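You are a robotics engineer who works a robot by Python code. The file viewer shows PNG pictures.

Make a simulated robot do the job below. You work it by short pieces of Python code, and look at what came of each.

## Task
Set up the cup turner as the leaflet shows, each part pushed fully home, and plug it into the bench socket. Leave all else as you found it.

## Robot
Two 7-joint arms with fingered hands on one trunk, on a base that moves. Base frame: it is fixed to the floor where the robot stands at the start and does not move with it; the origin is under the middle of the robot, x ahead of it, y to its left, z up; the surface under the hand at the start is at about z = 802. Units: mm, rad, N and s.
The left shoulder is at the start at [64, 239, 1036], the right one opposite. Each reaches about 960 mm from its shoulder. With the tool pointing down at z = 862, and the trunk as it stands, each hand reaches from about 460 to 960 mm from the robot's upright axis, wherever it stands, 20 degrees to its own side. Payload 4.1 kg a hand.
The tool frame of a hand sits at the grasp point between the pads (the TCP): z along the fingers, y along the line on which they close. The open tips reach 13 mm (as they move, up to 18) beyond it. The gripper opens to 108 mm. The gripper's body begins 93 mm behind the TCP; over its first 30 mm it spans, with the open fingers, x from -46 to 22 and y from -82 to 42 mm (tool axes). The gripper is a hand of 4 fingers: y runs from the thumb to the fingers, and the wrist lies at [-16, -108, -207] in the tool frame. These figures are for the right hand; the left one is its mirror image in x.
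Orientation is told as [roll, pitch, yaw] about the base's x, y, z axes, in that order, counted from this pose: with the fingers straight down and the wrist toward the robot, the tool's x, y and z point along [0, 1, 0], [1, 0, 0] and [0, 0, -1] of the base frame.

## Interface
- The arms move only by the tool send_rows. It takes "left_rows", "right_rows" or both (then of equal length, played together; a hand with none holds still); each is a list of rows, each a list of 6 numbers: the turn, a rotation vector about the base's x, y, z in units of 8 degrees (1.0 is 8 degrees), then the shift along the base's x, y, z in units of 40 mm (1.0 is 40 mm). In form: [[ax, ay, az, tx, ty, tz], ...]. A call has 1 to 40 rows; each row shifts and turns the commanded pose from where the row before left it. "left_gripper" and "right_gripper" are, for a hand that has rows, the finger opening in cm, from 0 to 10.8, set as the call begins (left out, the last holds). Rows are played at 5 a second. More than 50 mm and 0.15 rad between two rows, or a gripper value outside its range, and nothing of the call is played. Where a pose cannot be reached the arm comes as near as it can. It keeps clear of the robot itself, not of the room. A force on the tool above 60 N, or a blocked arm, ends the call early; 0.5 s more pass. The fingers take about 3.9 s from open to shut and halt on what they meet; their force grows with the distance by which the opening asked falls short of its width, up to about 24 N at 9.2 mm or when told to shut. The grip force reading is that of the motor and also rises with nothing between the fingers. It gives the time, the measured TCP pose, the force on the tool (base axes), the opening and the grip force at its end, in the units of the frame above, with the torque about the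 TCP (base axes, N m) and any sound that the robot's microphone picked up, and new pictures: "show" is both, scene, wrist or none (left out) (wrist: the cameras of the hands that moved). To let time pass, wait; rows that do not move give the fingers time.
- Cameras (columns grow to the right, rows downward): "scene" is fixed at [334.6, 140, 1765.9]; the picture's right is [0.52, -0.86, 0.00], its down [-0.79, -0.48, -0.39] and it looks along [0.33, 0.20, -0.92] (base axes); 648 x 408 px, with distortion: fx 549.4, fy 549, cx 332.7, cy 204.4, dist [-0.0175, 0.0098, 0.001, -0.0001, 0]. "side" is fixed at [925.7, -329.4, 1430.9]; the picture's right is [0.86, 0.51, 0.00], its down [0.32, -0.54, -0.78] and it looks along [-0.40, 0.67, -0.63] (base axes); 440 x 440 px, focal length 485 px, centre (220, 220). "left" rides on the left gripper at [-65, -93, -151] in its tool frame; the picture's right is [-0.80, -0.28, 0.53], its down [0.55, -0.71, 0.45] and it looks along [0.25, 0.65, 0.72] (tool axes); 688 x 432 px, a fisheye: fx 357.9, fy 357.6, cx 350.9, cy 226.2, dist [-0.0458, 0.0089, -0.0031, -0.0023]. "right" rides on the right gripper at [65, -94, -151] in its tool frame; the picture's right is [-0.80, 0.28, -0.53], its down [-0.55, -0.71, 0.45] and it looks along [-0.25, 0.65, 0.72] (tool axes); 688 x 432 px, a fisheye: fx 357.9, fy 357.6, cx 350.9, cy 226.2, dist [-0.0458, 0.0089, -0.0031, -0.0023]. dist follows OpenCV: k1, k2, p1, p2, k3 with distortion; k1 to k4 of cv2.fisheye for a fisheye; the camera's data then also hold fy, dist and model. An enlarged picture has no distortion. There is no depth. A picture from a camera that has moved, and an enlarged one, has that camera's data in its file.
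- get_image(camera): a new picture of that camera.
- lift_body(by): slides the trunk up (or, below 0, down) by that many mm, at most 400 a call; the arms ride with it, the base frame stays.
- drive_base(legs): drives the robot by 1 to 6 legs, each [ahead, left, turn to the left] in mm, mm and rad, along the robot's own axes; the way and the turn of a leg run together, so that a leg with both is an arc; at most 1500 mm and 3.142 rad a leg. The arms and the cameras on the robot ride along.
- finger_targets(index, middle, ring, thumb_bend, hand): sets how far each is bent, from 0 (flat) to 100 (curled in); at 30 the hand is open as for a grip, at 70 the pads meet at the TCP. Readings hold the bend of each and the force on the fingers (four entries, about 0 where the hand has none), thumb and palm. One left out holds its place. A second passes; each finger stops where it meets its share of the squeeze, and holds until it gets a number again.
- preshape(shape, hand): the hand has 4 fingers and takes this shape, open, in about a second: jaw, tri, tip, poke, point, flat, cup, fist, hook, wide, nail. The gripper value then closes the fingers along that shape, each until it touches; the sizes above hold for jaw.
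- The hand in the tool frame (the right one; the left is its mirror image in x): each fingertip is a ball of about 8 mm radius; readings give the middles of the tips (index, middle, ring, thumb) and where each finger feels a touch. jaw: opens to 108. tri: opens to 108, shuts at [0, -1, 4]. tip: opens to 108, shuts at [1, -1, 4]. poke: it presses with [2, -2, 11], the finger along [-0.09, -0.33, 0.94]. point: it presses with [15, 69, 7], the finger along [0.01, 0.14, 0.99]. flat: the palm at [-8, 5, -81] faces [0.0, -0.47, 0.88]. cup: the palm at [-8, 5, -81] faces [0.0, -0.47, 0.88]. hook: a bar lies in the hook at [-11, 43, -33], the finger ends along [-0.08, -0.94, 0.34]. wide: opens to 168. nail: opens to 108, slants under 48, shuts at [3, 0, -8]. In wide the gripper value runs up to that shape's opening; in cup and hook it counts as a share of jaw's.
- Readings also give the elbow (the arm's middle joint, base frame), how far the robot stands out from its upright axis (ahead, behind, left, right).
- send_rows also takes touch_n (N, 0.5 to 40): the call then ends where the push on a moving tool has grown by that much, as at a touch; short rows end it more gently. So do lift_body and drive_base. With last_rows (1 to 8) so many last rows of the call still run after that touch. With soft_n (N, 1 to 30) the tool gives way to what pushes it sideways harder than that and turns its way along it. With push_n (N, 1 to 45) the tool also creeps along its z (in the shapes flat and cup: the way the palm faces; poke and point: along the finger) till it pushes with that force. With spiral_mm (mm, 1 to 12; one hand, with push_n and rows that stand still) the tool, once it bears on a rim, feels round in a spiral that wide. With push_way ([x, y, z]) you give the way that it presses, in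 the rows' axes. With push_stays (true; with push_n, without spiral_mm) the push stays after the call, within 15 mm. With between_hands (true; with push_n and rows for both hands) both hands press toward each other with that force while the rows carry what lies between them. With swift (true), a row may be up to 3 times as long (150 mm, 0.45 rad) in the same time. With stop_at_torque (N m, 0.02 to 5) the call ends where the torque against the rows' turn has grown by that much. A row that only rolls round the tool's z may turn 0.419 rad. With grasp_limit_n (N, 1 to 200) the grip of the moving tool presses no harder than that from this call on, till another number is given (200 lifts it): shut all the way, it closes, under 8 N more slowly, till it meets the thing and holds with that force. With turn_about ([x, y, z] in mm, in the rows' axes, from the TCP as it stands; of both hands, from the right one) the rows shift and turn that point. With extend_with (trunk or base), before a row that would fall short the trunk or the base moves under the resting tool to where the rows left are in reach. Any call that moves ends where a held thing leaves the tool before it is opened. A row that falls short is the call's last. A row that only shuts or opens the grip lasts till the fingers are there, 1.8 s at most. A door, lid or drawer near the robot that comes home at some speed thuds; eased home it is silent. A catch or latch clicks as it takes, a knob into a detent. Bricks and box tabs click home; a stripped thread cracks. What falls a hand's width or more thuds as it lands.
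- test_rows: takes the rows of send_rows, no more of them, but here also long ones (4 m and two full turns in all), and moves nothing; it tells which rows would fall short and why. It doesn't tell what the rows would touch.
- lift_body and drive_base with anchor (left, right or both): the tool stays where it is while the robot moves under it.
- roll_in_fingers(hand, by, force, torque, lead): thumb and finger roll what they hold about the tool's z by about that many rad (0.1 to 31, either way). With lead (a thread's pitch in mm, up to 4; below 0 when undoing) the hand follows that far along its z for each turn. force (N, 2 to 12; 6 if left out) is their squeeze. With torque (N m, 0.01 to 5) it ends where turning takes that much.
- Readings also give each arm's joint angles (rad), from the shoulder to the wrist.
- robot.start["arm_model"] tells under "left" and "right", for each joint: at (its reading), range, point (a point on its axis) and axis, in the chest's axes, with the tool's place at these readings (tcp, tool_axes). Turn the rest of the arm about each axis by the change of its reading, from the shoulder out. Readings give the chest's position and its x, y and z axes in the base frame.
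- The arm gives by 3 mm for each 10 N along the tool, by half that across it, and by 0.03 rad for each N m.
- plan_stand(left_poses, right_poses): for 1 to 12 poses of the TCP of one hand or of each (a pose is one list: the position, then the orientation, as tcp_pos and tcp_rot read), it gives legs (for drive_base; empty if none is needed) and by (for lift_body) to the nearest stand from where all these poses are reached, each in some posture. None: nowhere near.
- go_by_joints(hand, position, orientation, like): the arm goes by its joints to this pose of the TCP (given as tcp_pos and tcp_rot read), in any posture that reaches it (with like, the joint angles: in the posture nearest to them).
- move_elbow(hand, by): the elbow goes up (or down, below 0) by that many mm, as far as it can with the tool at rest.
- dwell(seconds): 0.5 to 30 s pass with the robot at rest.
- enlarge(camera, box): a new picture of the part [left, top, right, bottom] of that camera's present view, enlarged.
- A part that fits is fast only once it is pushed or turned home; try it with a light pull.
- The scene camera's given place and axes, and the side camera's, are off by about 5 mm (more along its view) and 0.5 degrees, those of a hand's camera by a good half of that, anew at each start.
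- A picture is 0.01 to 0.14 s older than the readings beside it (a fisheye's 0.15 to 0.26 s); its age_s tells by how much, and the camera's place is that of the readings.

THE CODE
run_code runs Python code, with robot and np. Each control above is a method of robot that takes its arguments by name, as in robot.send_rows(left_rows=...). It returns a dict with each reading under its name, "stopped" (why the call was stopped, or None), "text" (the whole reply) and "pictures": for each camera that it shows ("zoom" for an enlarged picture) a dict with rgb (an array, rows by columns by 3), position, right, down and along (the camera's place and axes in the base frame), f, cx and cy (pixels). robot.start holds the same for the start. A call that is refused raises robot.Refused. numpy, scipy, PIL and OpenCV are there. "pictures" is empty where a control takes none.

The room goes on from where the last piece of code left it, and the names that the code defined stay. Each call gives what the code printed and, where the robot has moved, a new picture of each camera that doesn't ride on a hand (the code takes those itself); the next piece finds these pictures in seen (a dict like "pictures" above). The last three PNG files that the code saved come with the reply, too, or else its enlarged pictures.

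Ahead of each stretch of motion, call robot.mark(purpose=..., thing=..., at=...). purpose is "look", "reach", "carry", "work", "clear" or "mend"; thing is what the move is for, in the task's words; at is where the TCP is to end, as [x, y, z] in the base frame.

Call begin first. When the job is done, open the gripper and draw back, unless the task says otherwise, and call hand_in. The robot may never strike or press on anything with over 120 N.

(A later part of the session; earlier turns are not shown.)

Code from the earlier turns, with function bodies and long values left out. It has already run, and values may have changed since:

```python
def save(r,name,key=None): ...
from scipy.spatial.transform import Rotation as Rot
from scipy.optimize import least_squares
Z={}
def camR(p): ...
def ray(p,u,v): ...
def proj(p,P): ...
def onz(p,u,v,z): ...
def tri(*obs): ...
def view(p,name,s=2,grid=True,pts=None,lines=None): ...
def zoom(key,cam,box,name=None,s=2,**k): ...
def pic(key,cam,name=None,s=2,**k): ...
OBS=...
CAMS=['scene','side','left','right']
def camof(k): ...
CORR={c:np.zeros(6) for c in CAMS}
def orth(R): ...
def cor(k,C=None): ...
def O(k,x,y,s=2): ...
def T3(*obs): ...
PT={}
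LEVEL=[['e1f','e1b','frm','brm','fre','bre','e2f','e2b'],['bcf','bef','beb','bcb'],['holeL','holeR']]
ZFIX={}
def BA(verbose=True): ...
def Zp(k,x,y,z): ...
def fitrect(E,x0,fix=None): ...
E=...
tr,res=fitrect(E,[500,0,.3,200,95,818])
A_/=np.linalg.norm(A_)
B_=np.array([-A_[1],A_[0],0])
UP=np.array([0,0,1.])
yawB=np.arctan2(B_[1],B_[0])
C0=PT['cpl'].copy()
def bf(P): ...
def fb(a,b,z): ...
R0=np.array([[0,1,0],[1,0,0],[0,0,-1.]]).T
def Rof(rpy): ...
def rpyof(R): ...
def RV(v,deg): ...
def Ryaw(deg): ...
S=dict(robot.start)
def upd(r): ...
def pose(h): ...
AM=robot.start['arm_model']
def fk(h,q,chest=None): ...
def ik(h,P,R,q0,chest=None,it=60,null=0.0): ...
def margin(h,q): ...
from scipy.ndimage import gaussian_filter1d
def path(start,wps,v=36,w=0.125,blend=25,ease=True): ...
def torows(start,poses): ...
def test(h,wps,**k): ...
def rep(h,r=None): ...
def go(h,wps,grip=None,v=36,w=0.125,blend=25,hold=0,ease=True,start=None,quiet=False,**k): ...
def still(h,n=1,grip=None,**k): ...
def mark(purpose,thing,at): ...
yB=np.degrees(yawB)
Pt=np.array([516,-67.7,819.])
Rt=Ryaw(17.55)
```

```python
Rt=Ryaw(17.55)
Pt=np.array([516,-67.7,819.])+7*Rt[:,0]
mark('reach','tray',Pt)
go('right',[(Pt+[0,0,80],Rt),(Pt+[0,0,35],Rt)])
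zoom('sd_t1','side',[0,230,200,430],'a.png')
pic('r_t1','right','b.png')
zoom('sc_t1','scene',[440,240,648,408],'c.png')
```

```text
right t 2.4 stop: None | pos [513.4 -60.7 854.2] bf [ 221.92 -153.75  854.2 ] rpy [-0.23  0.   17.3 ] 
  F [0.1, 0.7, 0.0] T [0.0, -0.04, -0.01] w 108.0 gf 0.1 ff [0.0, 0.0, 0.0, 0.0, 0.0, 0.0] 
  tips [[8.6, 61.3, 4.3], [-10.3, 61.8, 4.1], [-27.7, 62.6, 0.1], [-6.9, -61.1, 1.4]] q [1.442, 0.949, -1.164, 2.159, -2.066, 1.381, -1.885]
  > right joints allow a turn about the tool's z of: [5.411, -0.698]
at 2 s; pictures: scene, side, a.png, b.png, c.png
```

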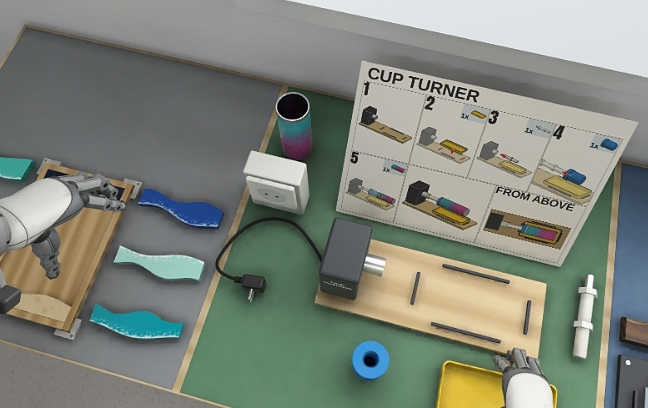

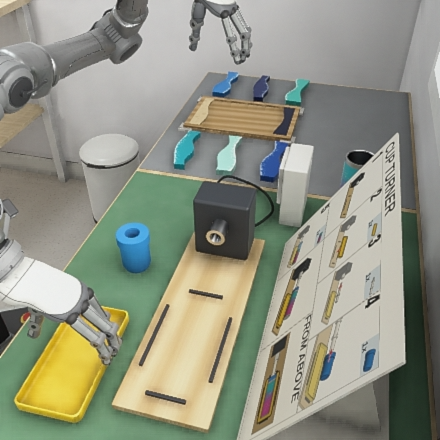

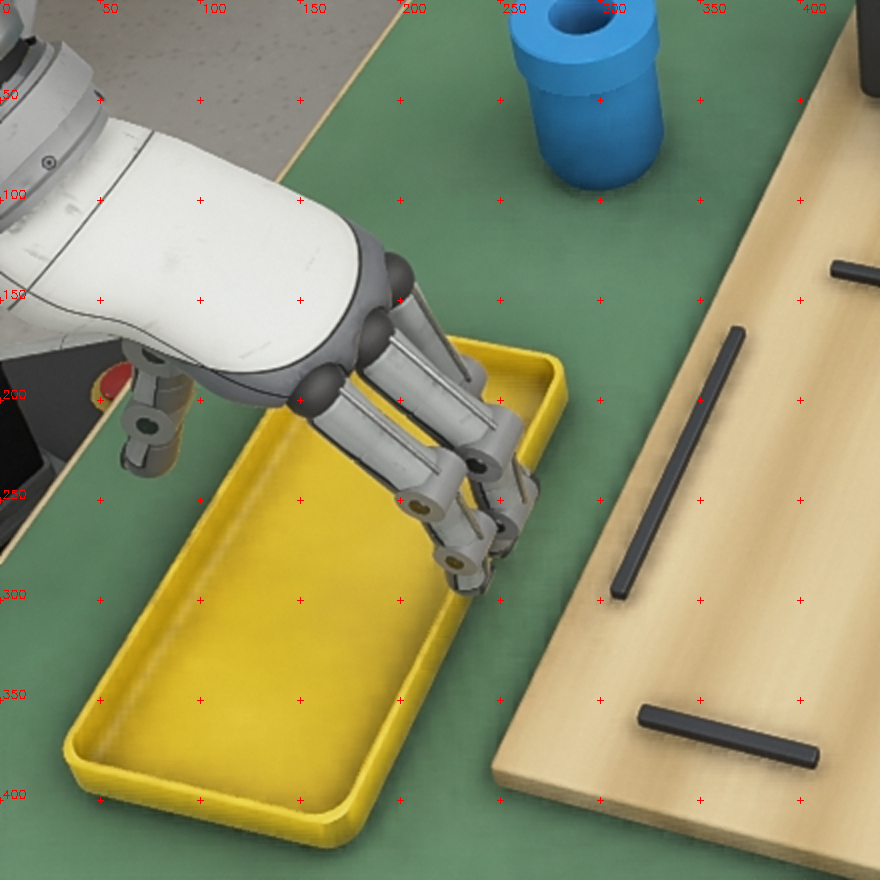

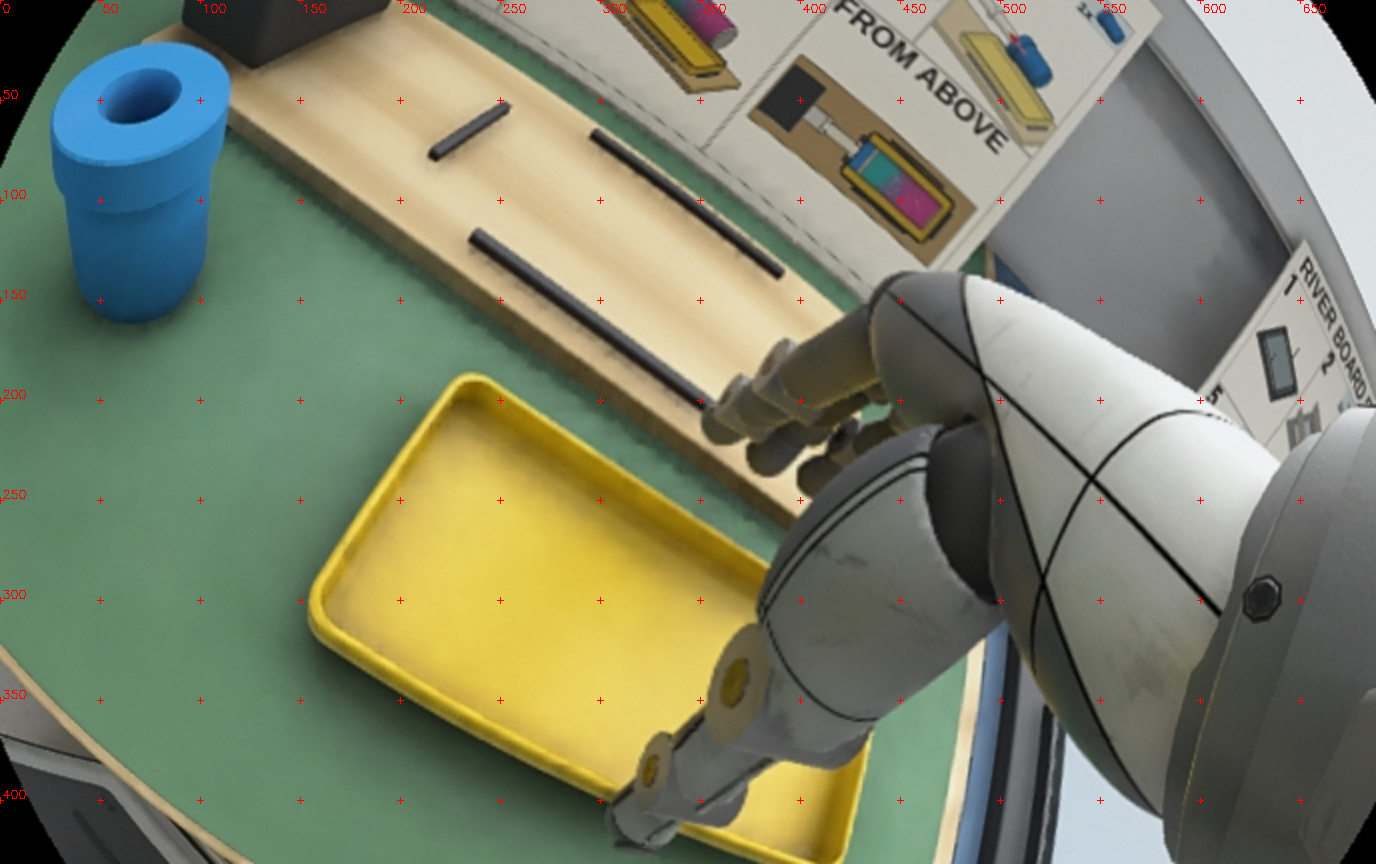

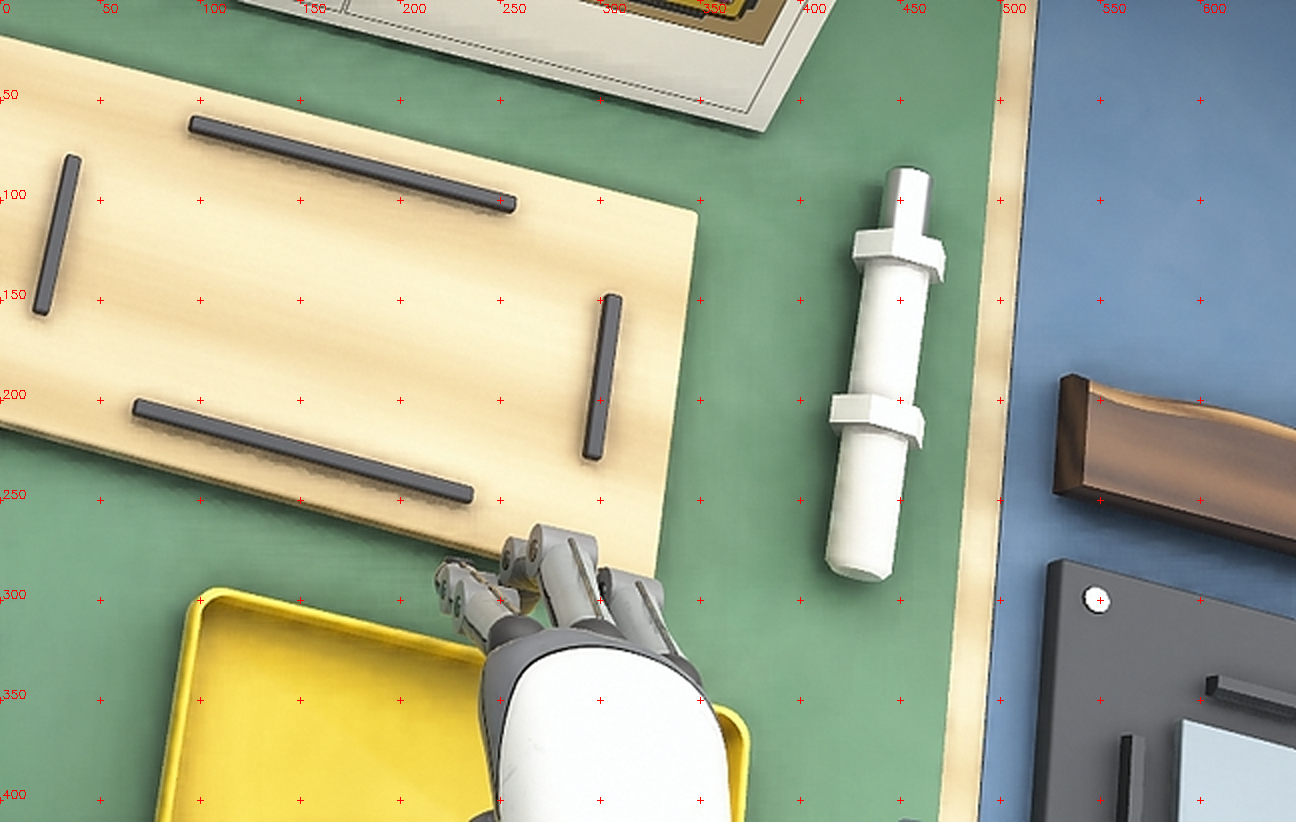

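```python
def add(k,**pts):
    for n,q in pts.items(): OBS.setdefault(n,[]).append((k,*q))
add('sc_t1',e1b=(73,157),e1f=(41,309),brm=(192,121),bre=(515,203),frm=(136,405),fre=(471,493),e2b=(614,297),e2f=(593,455),beb=(699,211),leafBR=(764,132),leafBRi=(747,112),wood1=(1089,379))
add('r_t1',e1f=(432,151),e1b=(507,104),frm=(474,231),brm=(594,131),bre=(783,269),foam=(140,96))
BA(False)
def tipsW(h):
    p,R=pose(h); return p+np.array(S[h+'_fingertips'])@R.T
def rect(c,yaw,L,W,z):
    a=np.array([np.sin(yaw),-np.cos(yaw),0]); b=np.array([np.cos(yaw),np.sin(yaw),0]); c=np.array([c[0],c[1],z])
    cs=[c+sa*L/2*a+sb*W/2*b for sa,sb in[(1,1),(1,-1),(-1,-1),(-1,1),(1,1)]]
    return np.concatenate([np.linspace(p,q,8) for p,q in zip(cs[:-1],cs[1:])])
def circ(c,n,r,m=40):
    n=np.array(n,float);n/=np.linalg.norm(n); u=np.cross(n,[.3,.5,.81]);u/=np.linalg.norm(u);v=np.cross(n,u)
    t=np.linspace(0,2*np.pi,m)[:,None]; return np.array(c)+r*(np.cos(t)*u+np.sin(t)*v)
def balls(k,Ps,r=8): return [circ(P,P-cor(k)['position'],r) for P in Ps]
E+= [('sc_t1','b',235,593),('sc_t1','b',480,650),('sc_t1','m',195,625),('sc_t1','m',165,815),('sc_t1','e',746,745),('sc_t1','e',741,815),('r_t1','m',445,393),('r_t1','m',322,580),('r_t1','f',335,630),('r_t1','f',600,780),('r_t1','b',495,385),('r_t1','b',765,568)]
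tr,res=fitrect(E,tr); print(tr,np.degrees(tr[2]),res)
zoom('r_t1z','right',[130,30,450,330]); zoom('sd_t1z','side',[15,290,135,410])
for k,n in(('r_t1z','a.png'),('sd_t1z','b.png'),('sc_t1','c.png')): view(cor(k),n,lines=balls(k,tipsW('right'))+[rect(tr,*tr[2:])],pts=[PT[x] for x in LEVEL[0]])
print(tipsW('right'))
```

```text
{'scene': array([ 5.38, -1.51,  3.13,  1.39,  1.5 ,  8.06]), 'side': array([-1.28, -3.  ,  2.66, -3.67, -4.41,  2.12]), 'left': array([ 2.49,  2.04, -4.84,  2.01, -0.3 ,  3.07]), 'right': array([-0.45, -0.96, -0.54, -3.1 , -2.48,  0.79])} rms 0.38441112496655694
[513.92 -66.81   0.3  185.09  95.14 821.  ] 17.440461491256947 [-0.24 -0.01 -0.2   0.46 -0.34 -0.75  0.33 -0.06  0.19 -0.17 -0.36 -0.23  0.17  0.38  0.18  0.61  0.13 -0.27  0.24  0.29 -0.11  1.1  -0.07 -0.2   0.24 -1.31]
[[569.37 -34.27 849.87]
 [575.47 -52.17 850.14]
 [581.41 -68.53 854.21]
 [457.12 -85.47 852.83]]
at 2 s; pictures: a.png, b.png, c.png
```

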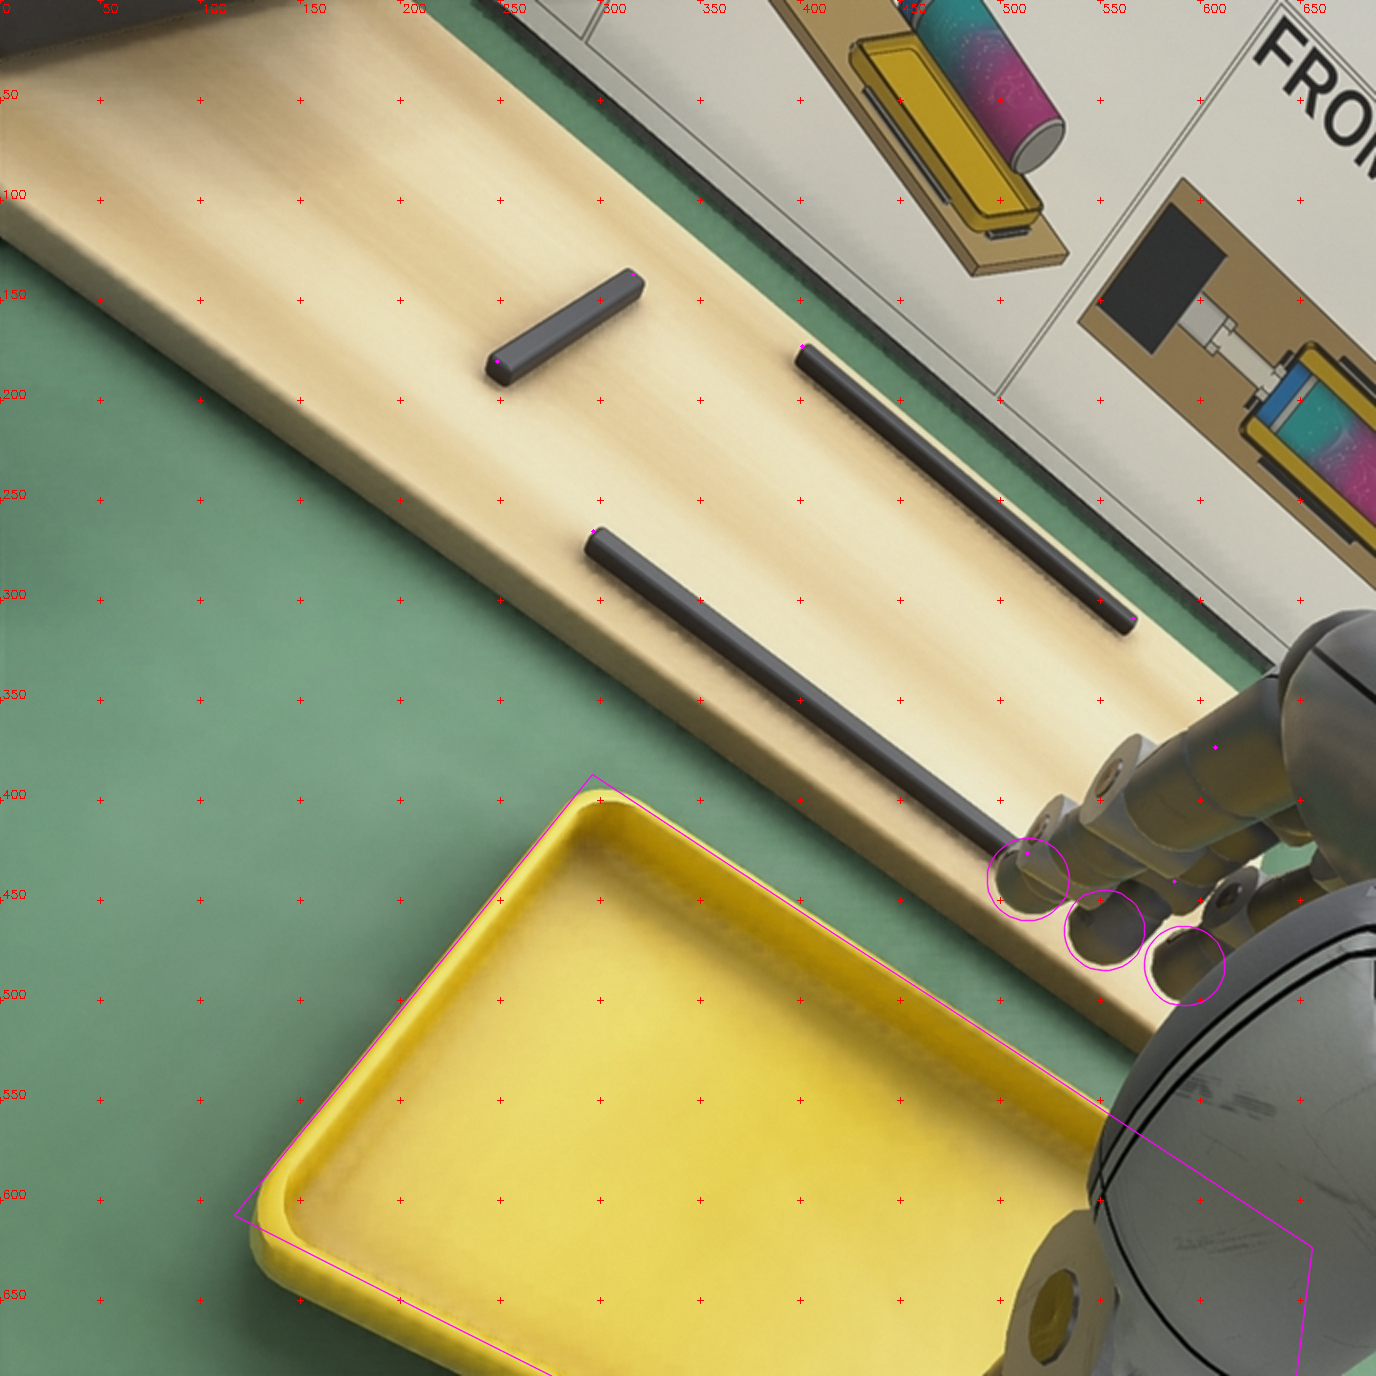

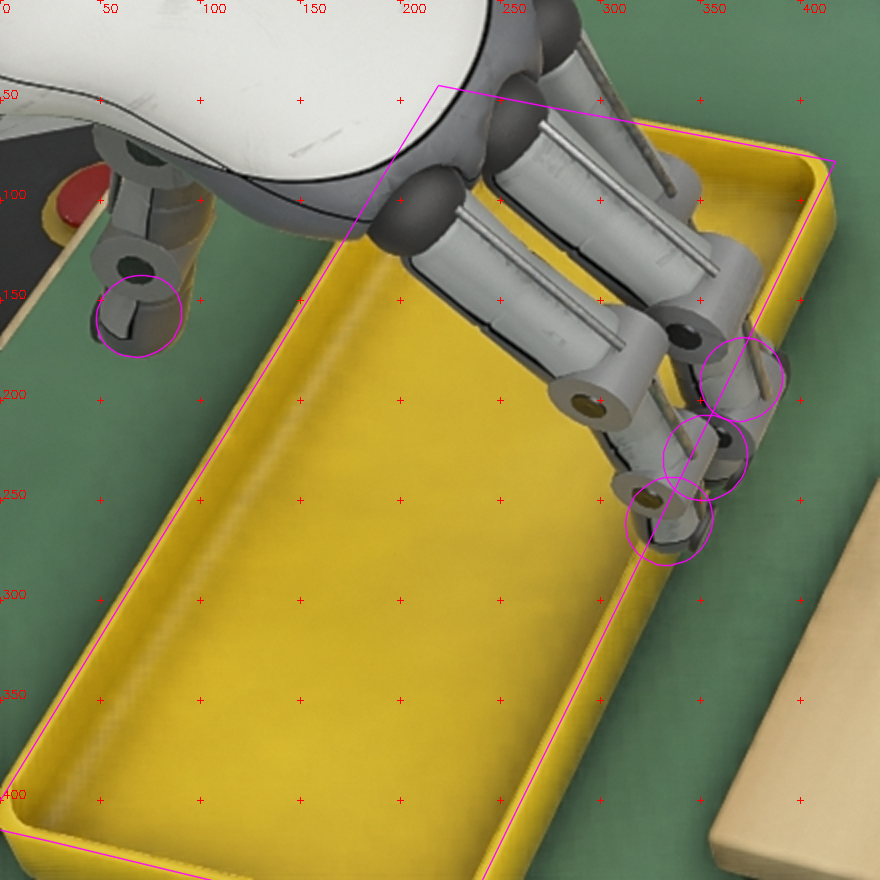

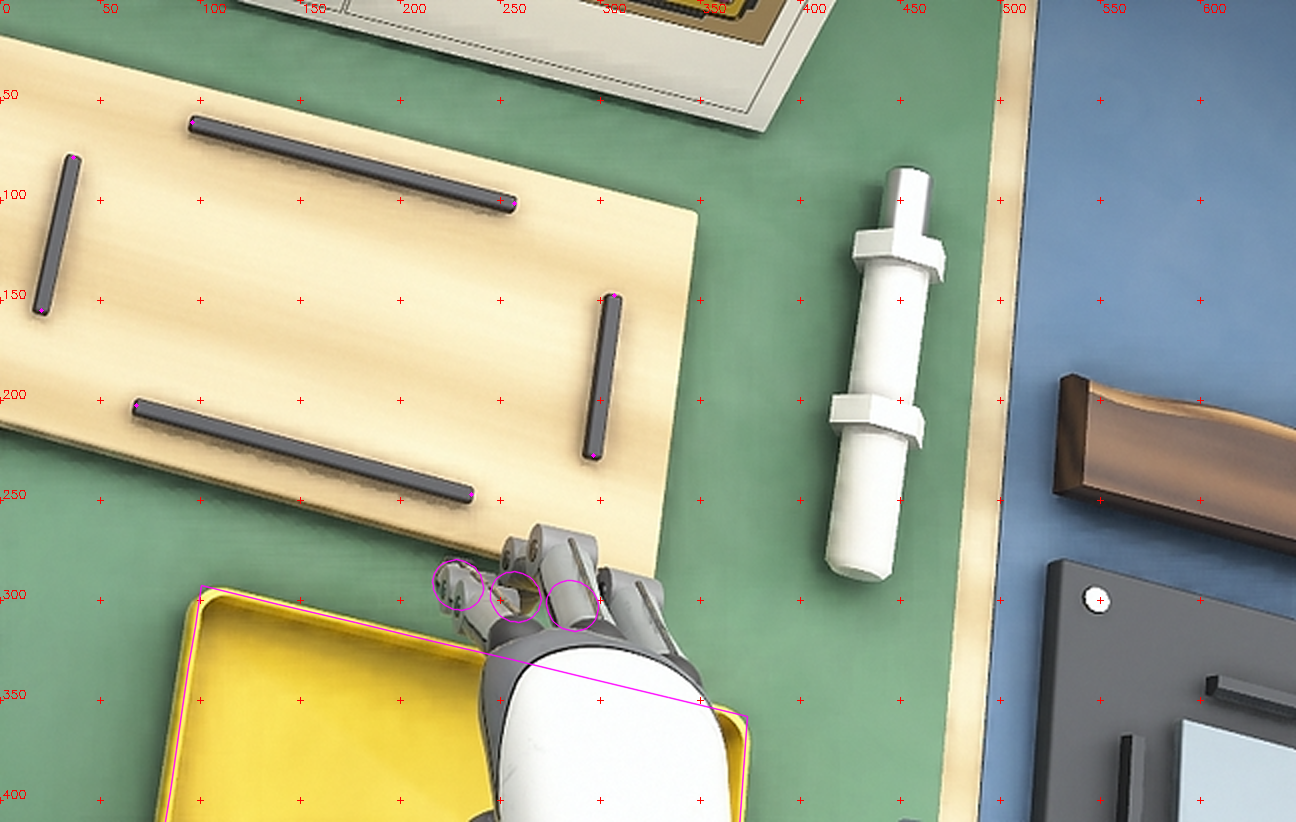

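```python
def reframe():
    global A_,B_,C0,yB
    A_=(PT['bef']+PT['beb']-PT['bcf']-PT['bcb'])+(PT['e2f']+PT['e2b']-PT['e1f']-PT['e1b']); A_[2]=0; A_/=np.linalg.norm(A_); B_=np.array([-A_[1],A_[0],0])
    yB=np.degrees(np.arctan2(B_[1],B_[0])); C0=PT['cpl'].copy(); print('yB',yB,'C0',C0,'board z',PT['bcf'][2])
reframe()
Rt=Ryaw(17.45)
Pt=np.array([tr[0],tr[1],817.5])+7*Rt[:,0]-0.3*Rt[:,1]
mark('reach','tray',Pt)
r=go('right',[(Pt,Rt)],v=15,touch_n=5)
if not r['stopped']:
    still('right',2,grip=8.5,grasp_limit_n=12)
pic('r_t2','right','a.png')
zoom('sd_t2','side',[0,280,150,430],'b.png')
```

```text
yB 15.651268579184771 C0 [599.46 194.85 890.34] board z 813.3909830987252
right t 5.0 stop: None | pos [512.6 -62.  819.2] bf [ 223.9  -152.93  819.2 ] rpy [ 0.17  0.23 17.7 ] 
  F [-0.2, 0.4, -0.5] T [0.0, 0.02, 0.01] w 108.0 gf 0.1 ff [0.0, 0.0, 0.1, 0.0, 0.0, 0.1] 
  tips [[8.6, 61.3, 4.3], [-10.3, 61.8, 4.1], [-27.7, 62.6, 0.1], [-6.9, -61.1, 1.4]] q [1.382, 0.932, -1.201, 2.168, -2.147, 1.347, -1.868]
  > right joints allow a turn about the tool's z of: [5.411, -0.698]
right t 6.6 stop: None | pos [512.5 -61.8 819. ] bf [ 223.68 -152.97  819.  ] rpy [ 0.17  0.23 17.7 ] 
  F [0.3, -0.2, -0.3] T [0.04, -0.01, -0.02] w 96.7 gf 12.3 ff [4.9, 4.8, 2.2, 0.0, 11.8, 0.0] 
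  tips [[9.0, 54.5, 5.5], [-10.2, 54.4, 4.2], [-27.5, 53.9, -0.7], [-6.5, -55.0, 3.1]] q [1.382, 0.932, -1.201, 2.168, -2.147, 1.347, -1.868]
  > left_mean force: [-0.12, 0.06, 0.06]
  > right_mean force: [0.19, -0.08, -0.02]
  > right_touch: [[8.9, 49.8, -3.1], [-10.4, 48.7, 3.8], [-27.3, 48.6, -0.2], [-6.1, -49.7, -0.6]]
  > right joints allow a turn about the tool's z of: [5.411, -0.698]
at 7 s; pictures: scene, side, a.png, b.png
```

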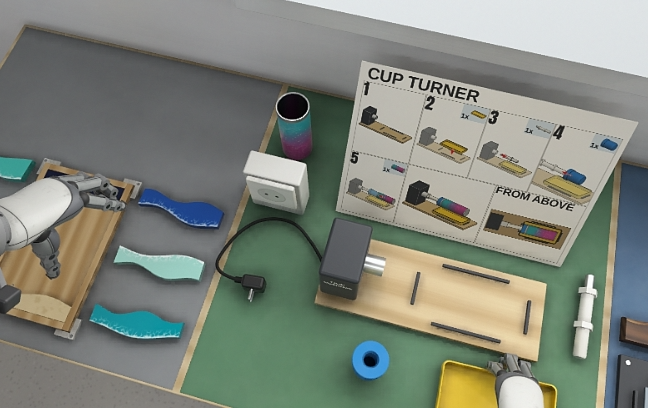

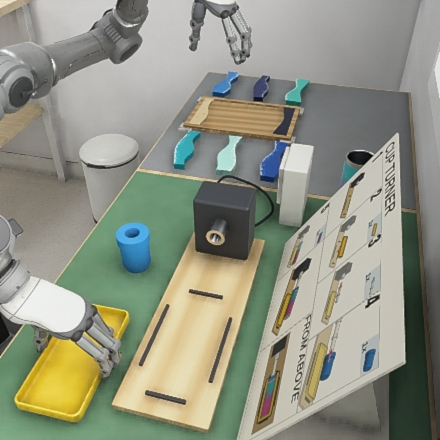

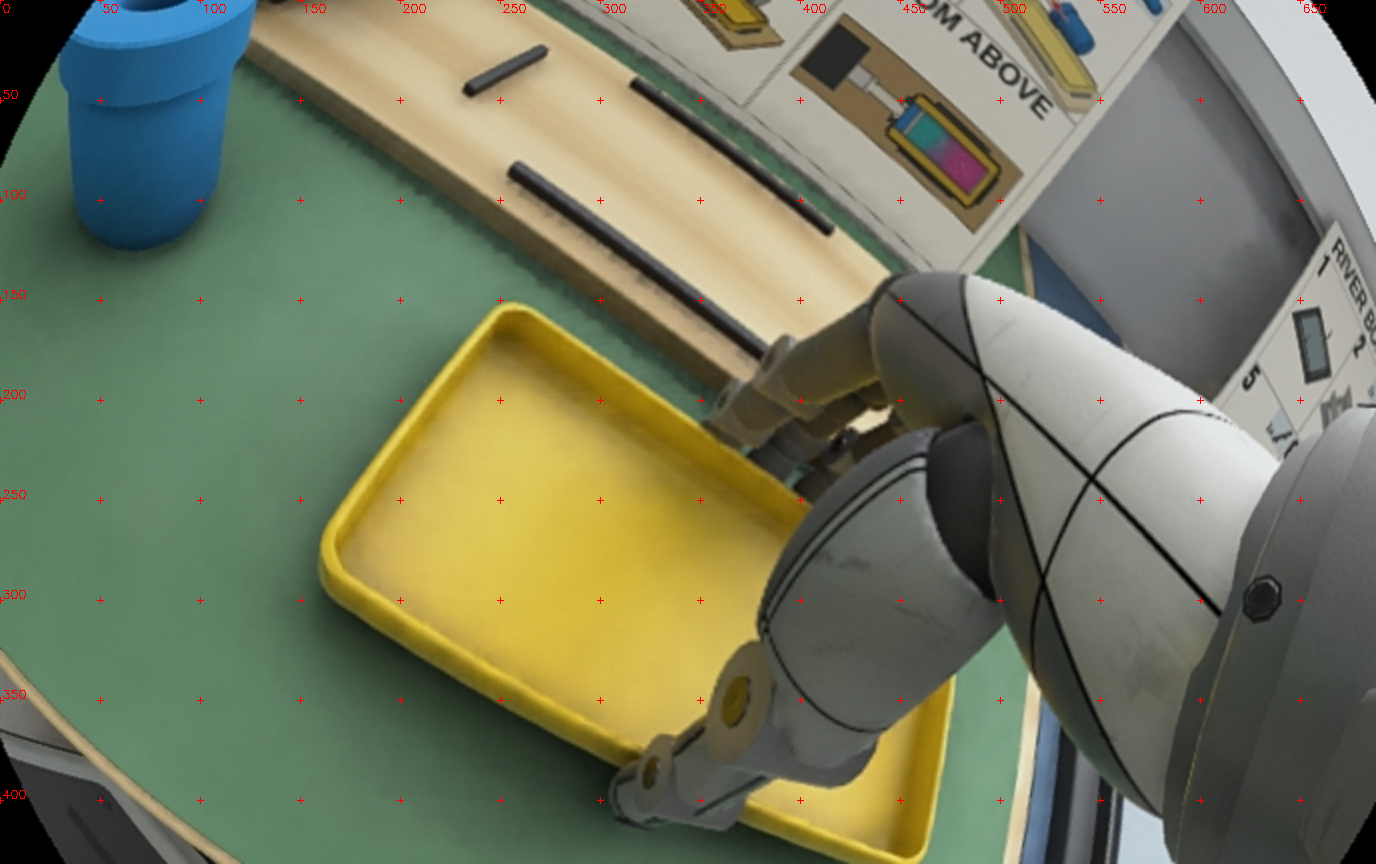

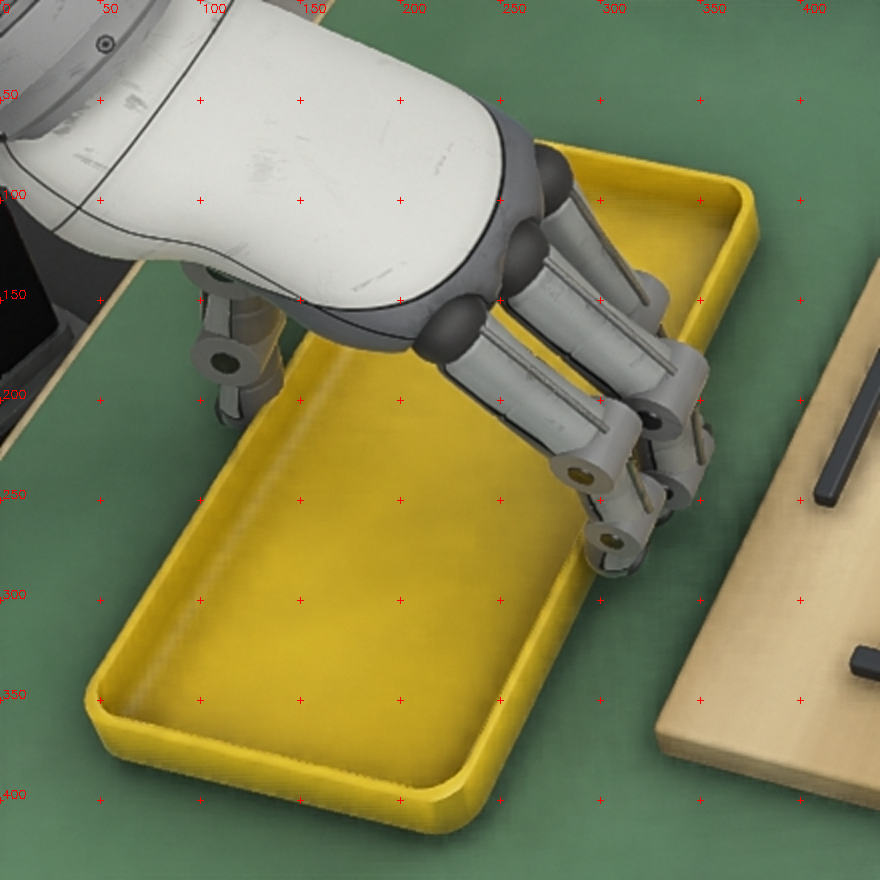

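```python
rc=np.mean([PT[k] for k in LEVEL[0]],axis=0); print(bf(rc))
p,R=pose('right')
tc=np.array([tr[0],tr[1],803.])+0.3*R[:,1]
dR=RV(UP,yB-17.5); Rp=dR@R
Pp=np.array([rc[0],rc[1],813.3])+dR@(p-tc)
mark('carry','tray',Pp)
go('right',[(p+[0,0,45],R),(Pp+[0,0,38],Rp),(Pp+[0,0,12],Rp)],v=24,blend=18)
L=[rect(rc,np.radians(yB),tr[3],tr[4],pose('right')[0][2]+2)]
zoom('sd_t3','side',[95,260,265,430]);zoom('sc_t3','scene',[400,250,560,355]);pic('r_t3','right')
for k,n in(('sd_t3','a.png'),('sc_t3','b.png'),('r_t3','c.png')): view(cor(k),n,lines=L)
```

```text
[161.03   0.04 819.33]
right t 9.3 stop: stopped in row 12 (right hand): the held thing left the tool; the commanded pose is now the measured one | pos [640.6  45.6 849.3] bf [154.82  -0.65 849.3 ] rpy [ 0.23  0.11 15.81] 
  F [0.1, 0.9, -0.7] T [0.03, -0.02, 0.01] w 85.2 gf 0.1 ff [0.0, 0.0, 0.0, 0.2, 0.0, 0.0] 
  tips [[8.7, 50.0, 4.7], [-10.4, 50.4, 3.8], [-27.6, 51.1, 0.1], [-5.8, -49.3, 3.4]] q [1.508, 0.623, -1.206, 1.599, -2.086, 1.283, -2.077]
  > right joints allow a turn about the tool's z of: [2.443, -0.524]
  > stopped in row 12 (right hand): the held thing left the tool; the commanded pose is now the measured one
at 9 s; pictures: scene, side, a.png, b.png, c.png
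```

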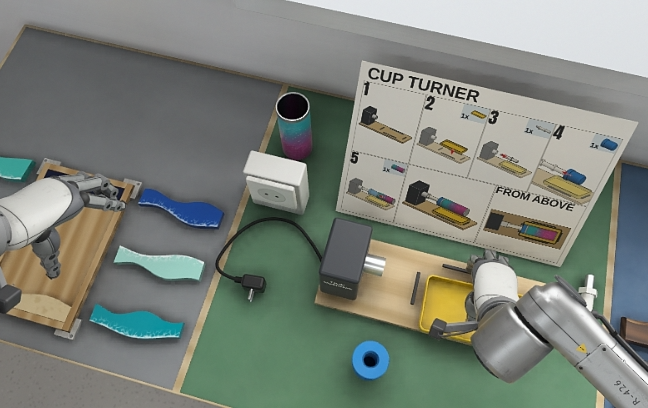

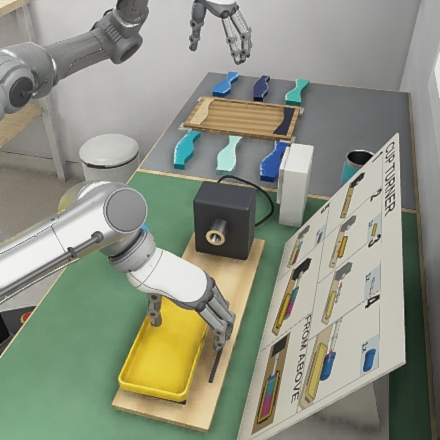

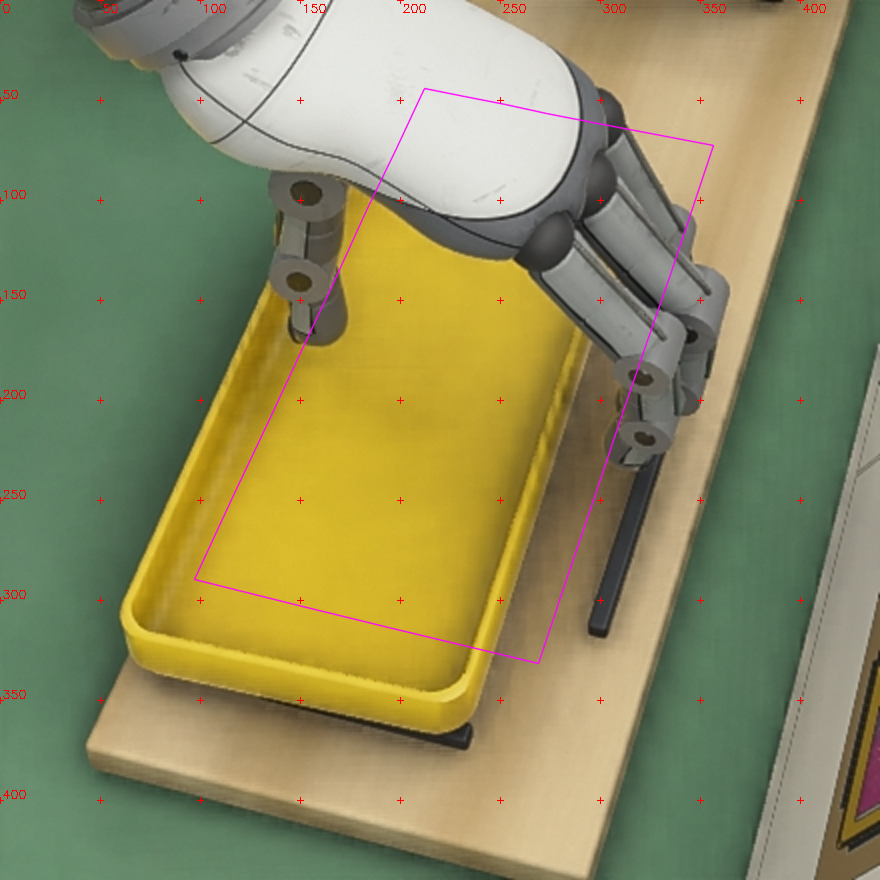

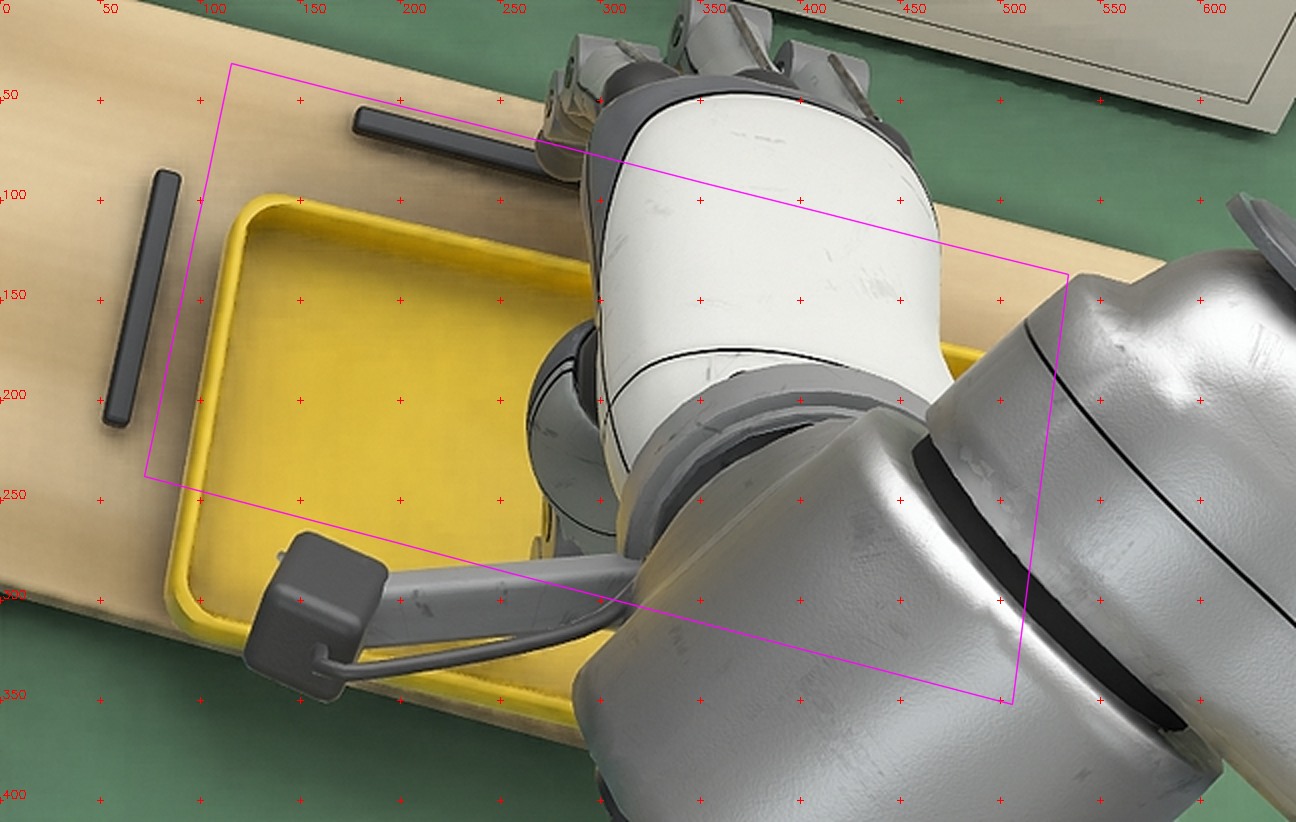

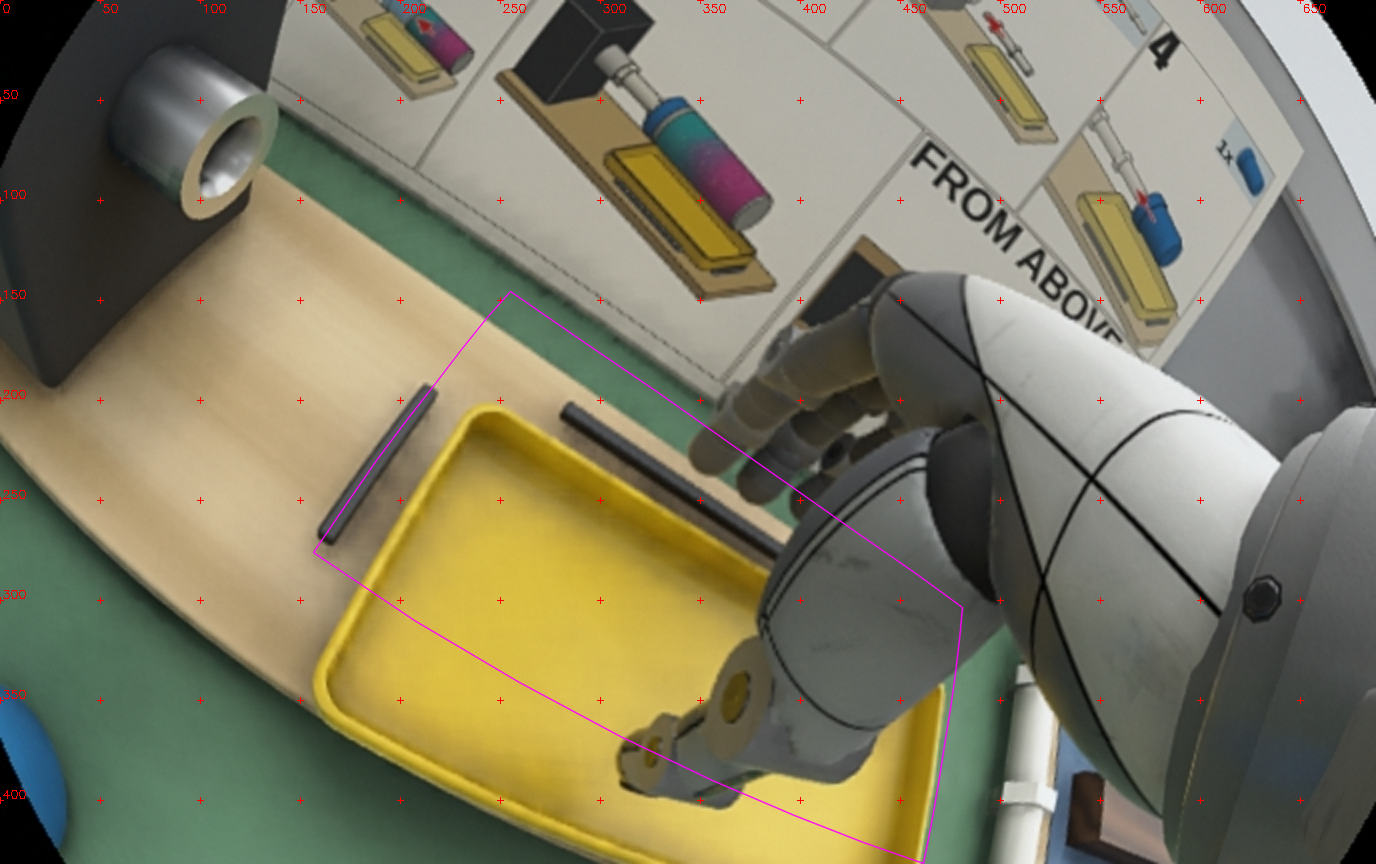

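```python
add('r_t3',e1f=(325,537),e1b=(432,386),brm=(566,406),cpl=(229,155))
BA(False); reframe()
def fitrect3(E,x0,L=185.1,W=95.1):
    def f(x):
        c=fb(x[0],x[1],x[2]); Rm=Rot.from_rotvec(np.radians(x[3]*A_+x[4]*B_+x[5]*UP)).as_matrix(); a,b,n=Rm@A_,Rm@B_,Rm@UP
        r=[]
        for k,side,u,v in E:
            o,d=ray(*O(k,u,v)); d=o+d*((c-o)@n)/(d@n)-c
            r.append({'m':d@a+L/2,'e':d@a-L/2,'b':d@b-W/2,'f':d@b+W/2}[side])
        return r
    s=least_squares(f,x0); return s.x,s.fun
E3=[('sd_t3','f',268,295),('sd_t3','f',131,600),('sd_t3','e',150,635),('sd_t3','e',430,696),('sd_t3','b',470,680),('sd_t3','b',585,345),
('sc_t3','b',290,200),('sc_t3','b',585,268),('sc_t3','b',965,353),('sc_t3','m',235,235),('sc_t3','m',180,580),('sc_t3','f',410,683),('sc_t3','f',565,717),
('r_t3','b',505,415),('r_t3','b',765,573),('r_t3','m',462,425),('r_t3','m',322,665),('r_t3','f',340,722),('r_t3','f',580,853),('r_t3','e',941,710),('r_t3','e',922,850)]
x3,res=fitrect3(E3,[165,-18,836,0,0,0]); print(x3,res)
rc=np.mean([PT[k] for k in LEVEL[0]],axis=0); print(bf(rc))
zoom('r_cpl','right',[50,15,170,125],'a.png')
zoom('sd_t3z','side',[105,360,200,420],'b.png')
```

```text
{'scene': array([ 6.43, -2.57,  6.48, -1.7 ,  2.75,  8.28]), 'side': array([-2.03, -0.86,  4.48, -3.21, -5.14,  4.19]), 'left': array([ 4.93, -0.51, -3.18,  0.79,  2.55,  3.04]), 'right': array([  0.77,  -2.87,   1.01, -10.72,  -2.98,  -3.81])} rms 0.4361236749098227
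yB 15.641632256412235 C0 [599.33 192.69 889.54] board z 813.598201360587
[171.76 -21.87 837.43   0.44  -0.88   1.95] [ 0.11  0.44 -1.37 -0.72  0.43  2.41  1.54  0.65  0.1   0.46  1.26 -1.96 -1.68  0.37  0.16  0.6   0.34  0.54 -3.11 -1.23  0.66]
[160.77  -0.29 819.3 ]
at 9 s; pictures: a.png, b.png
```

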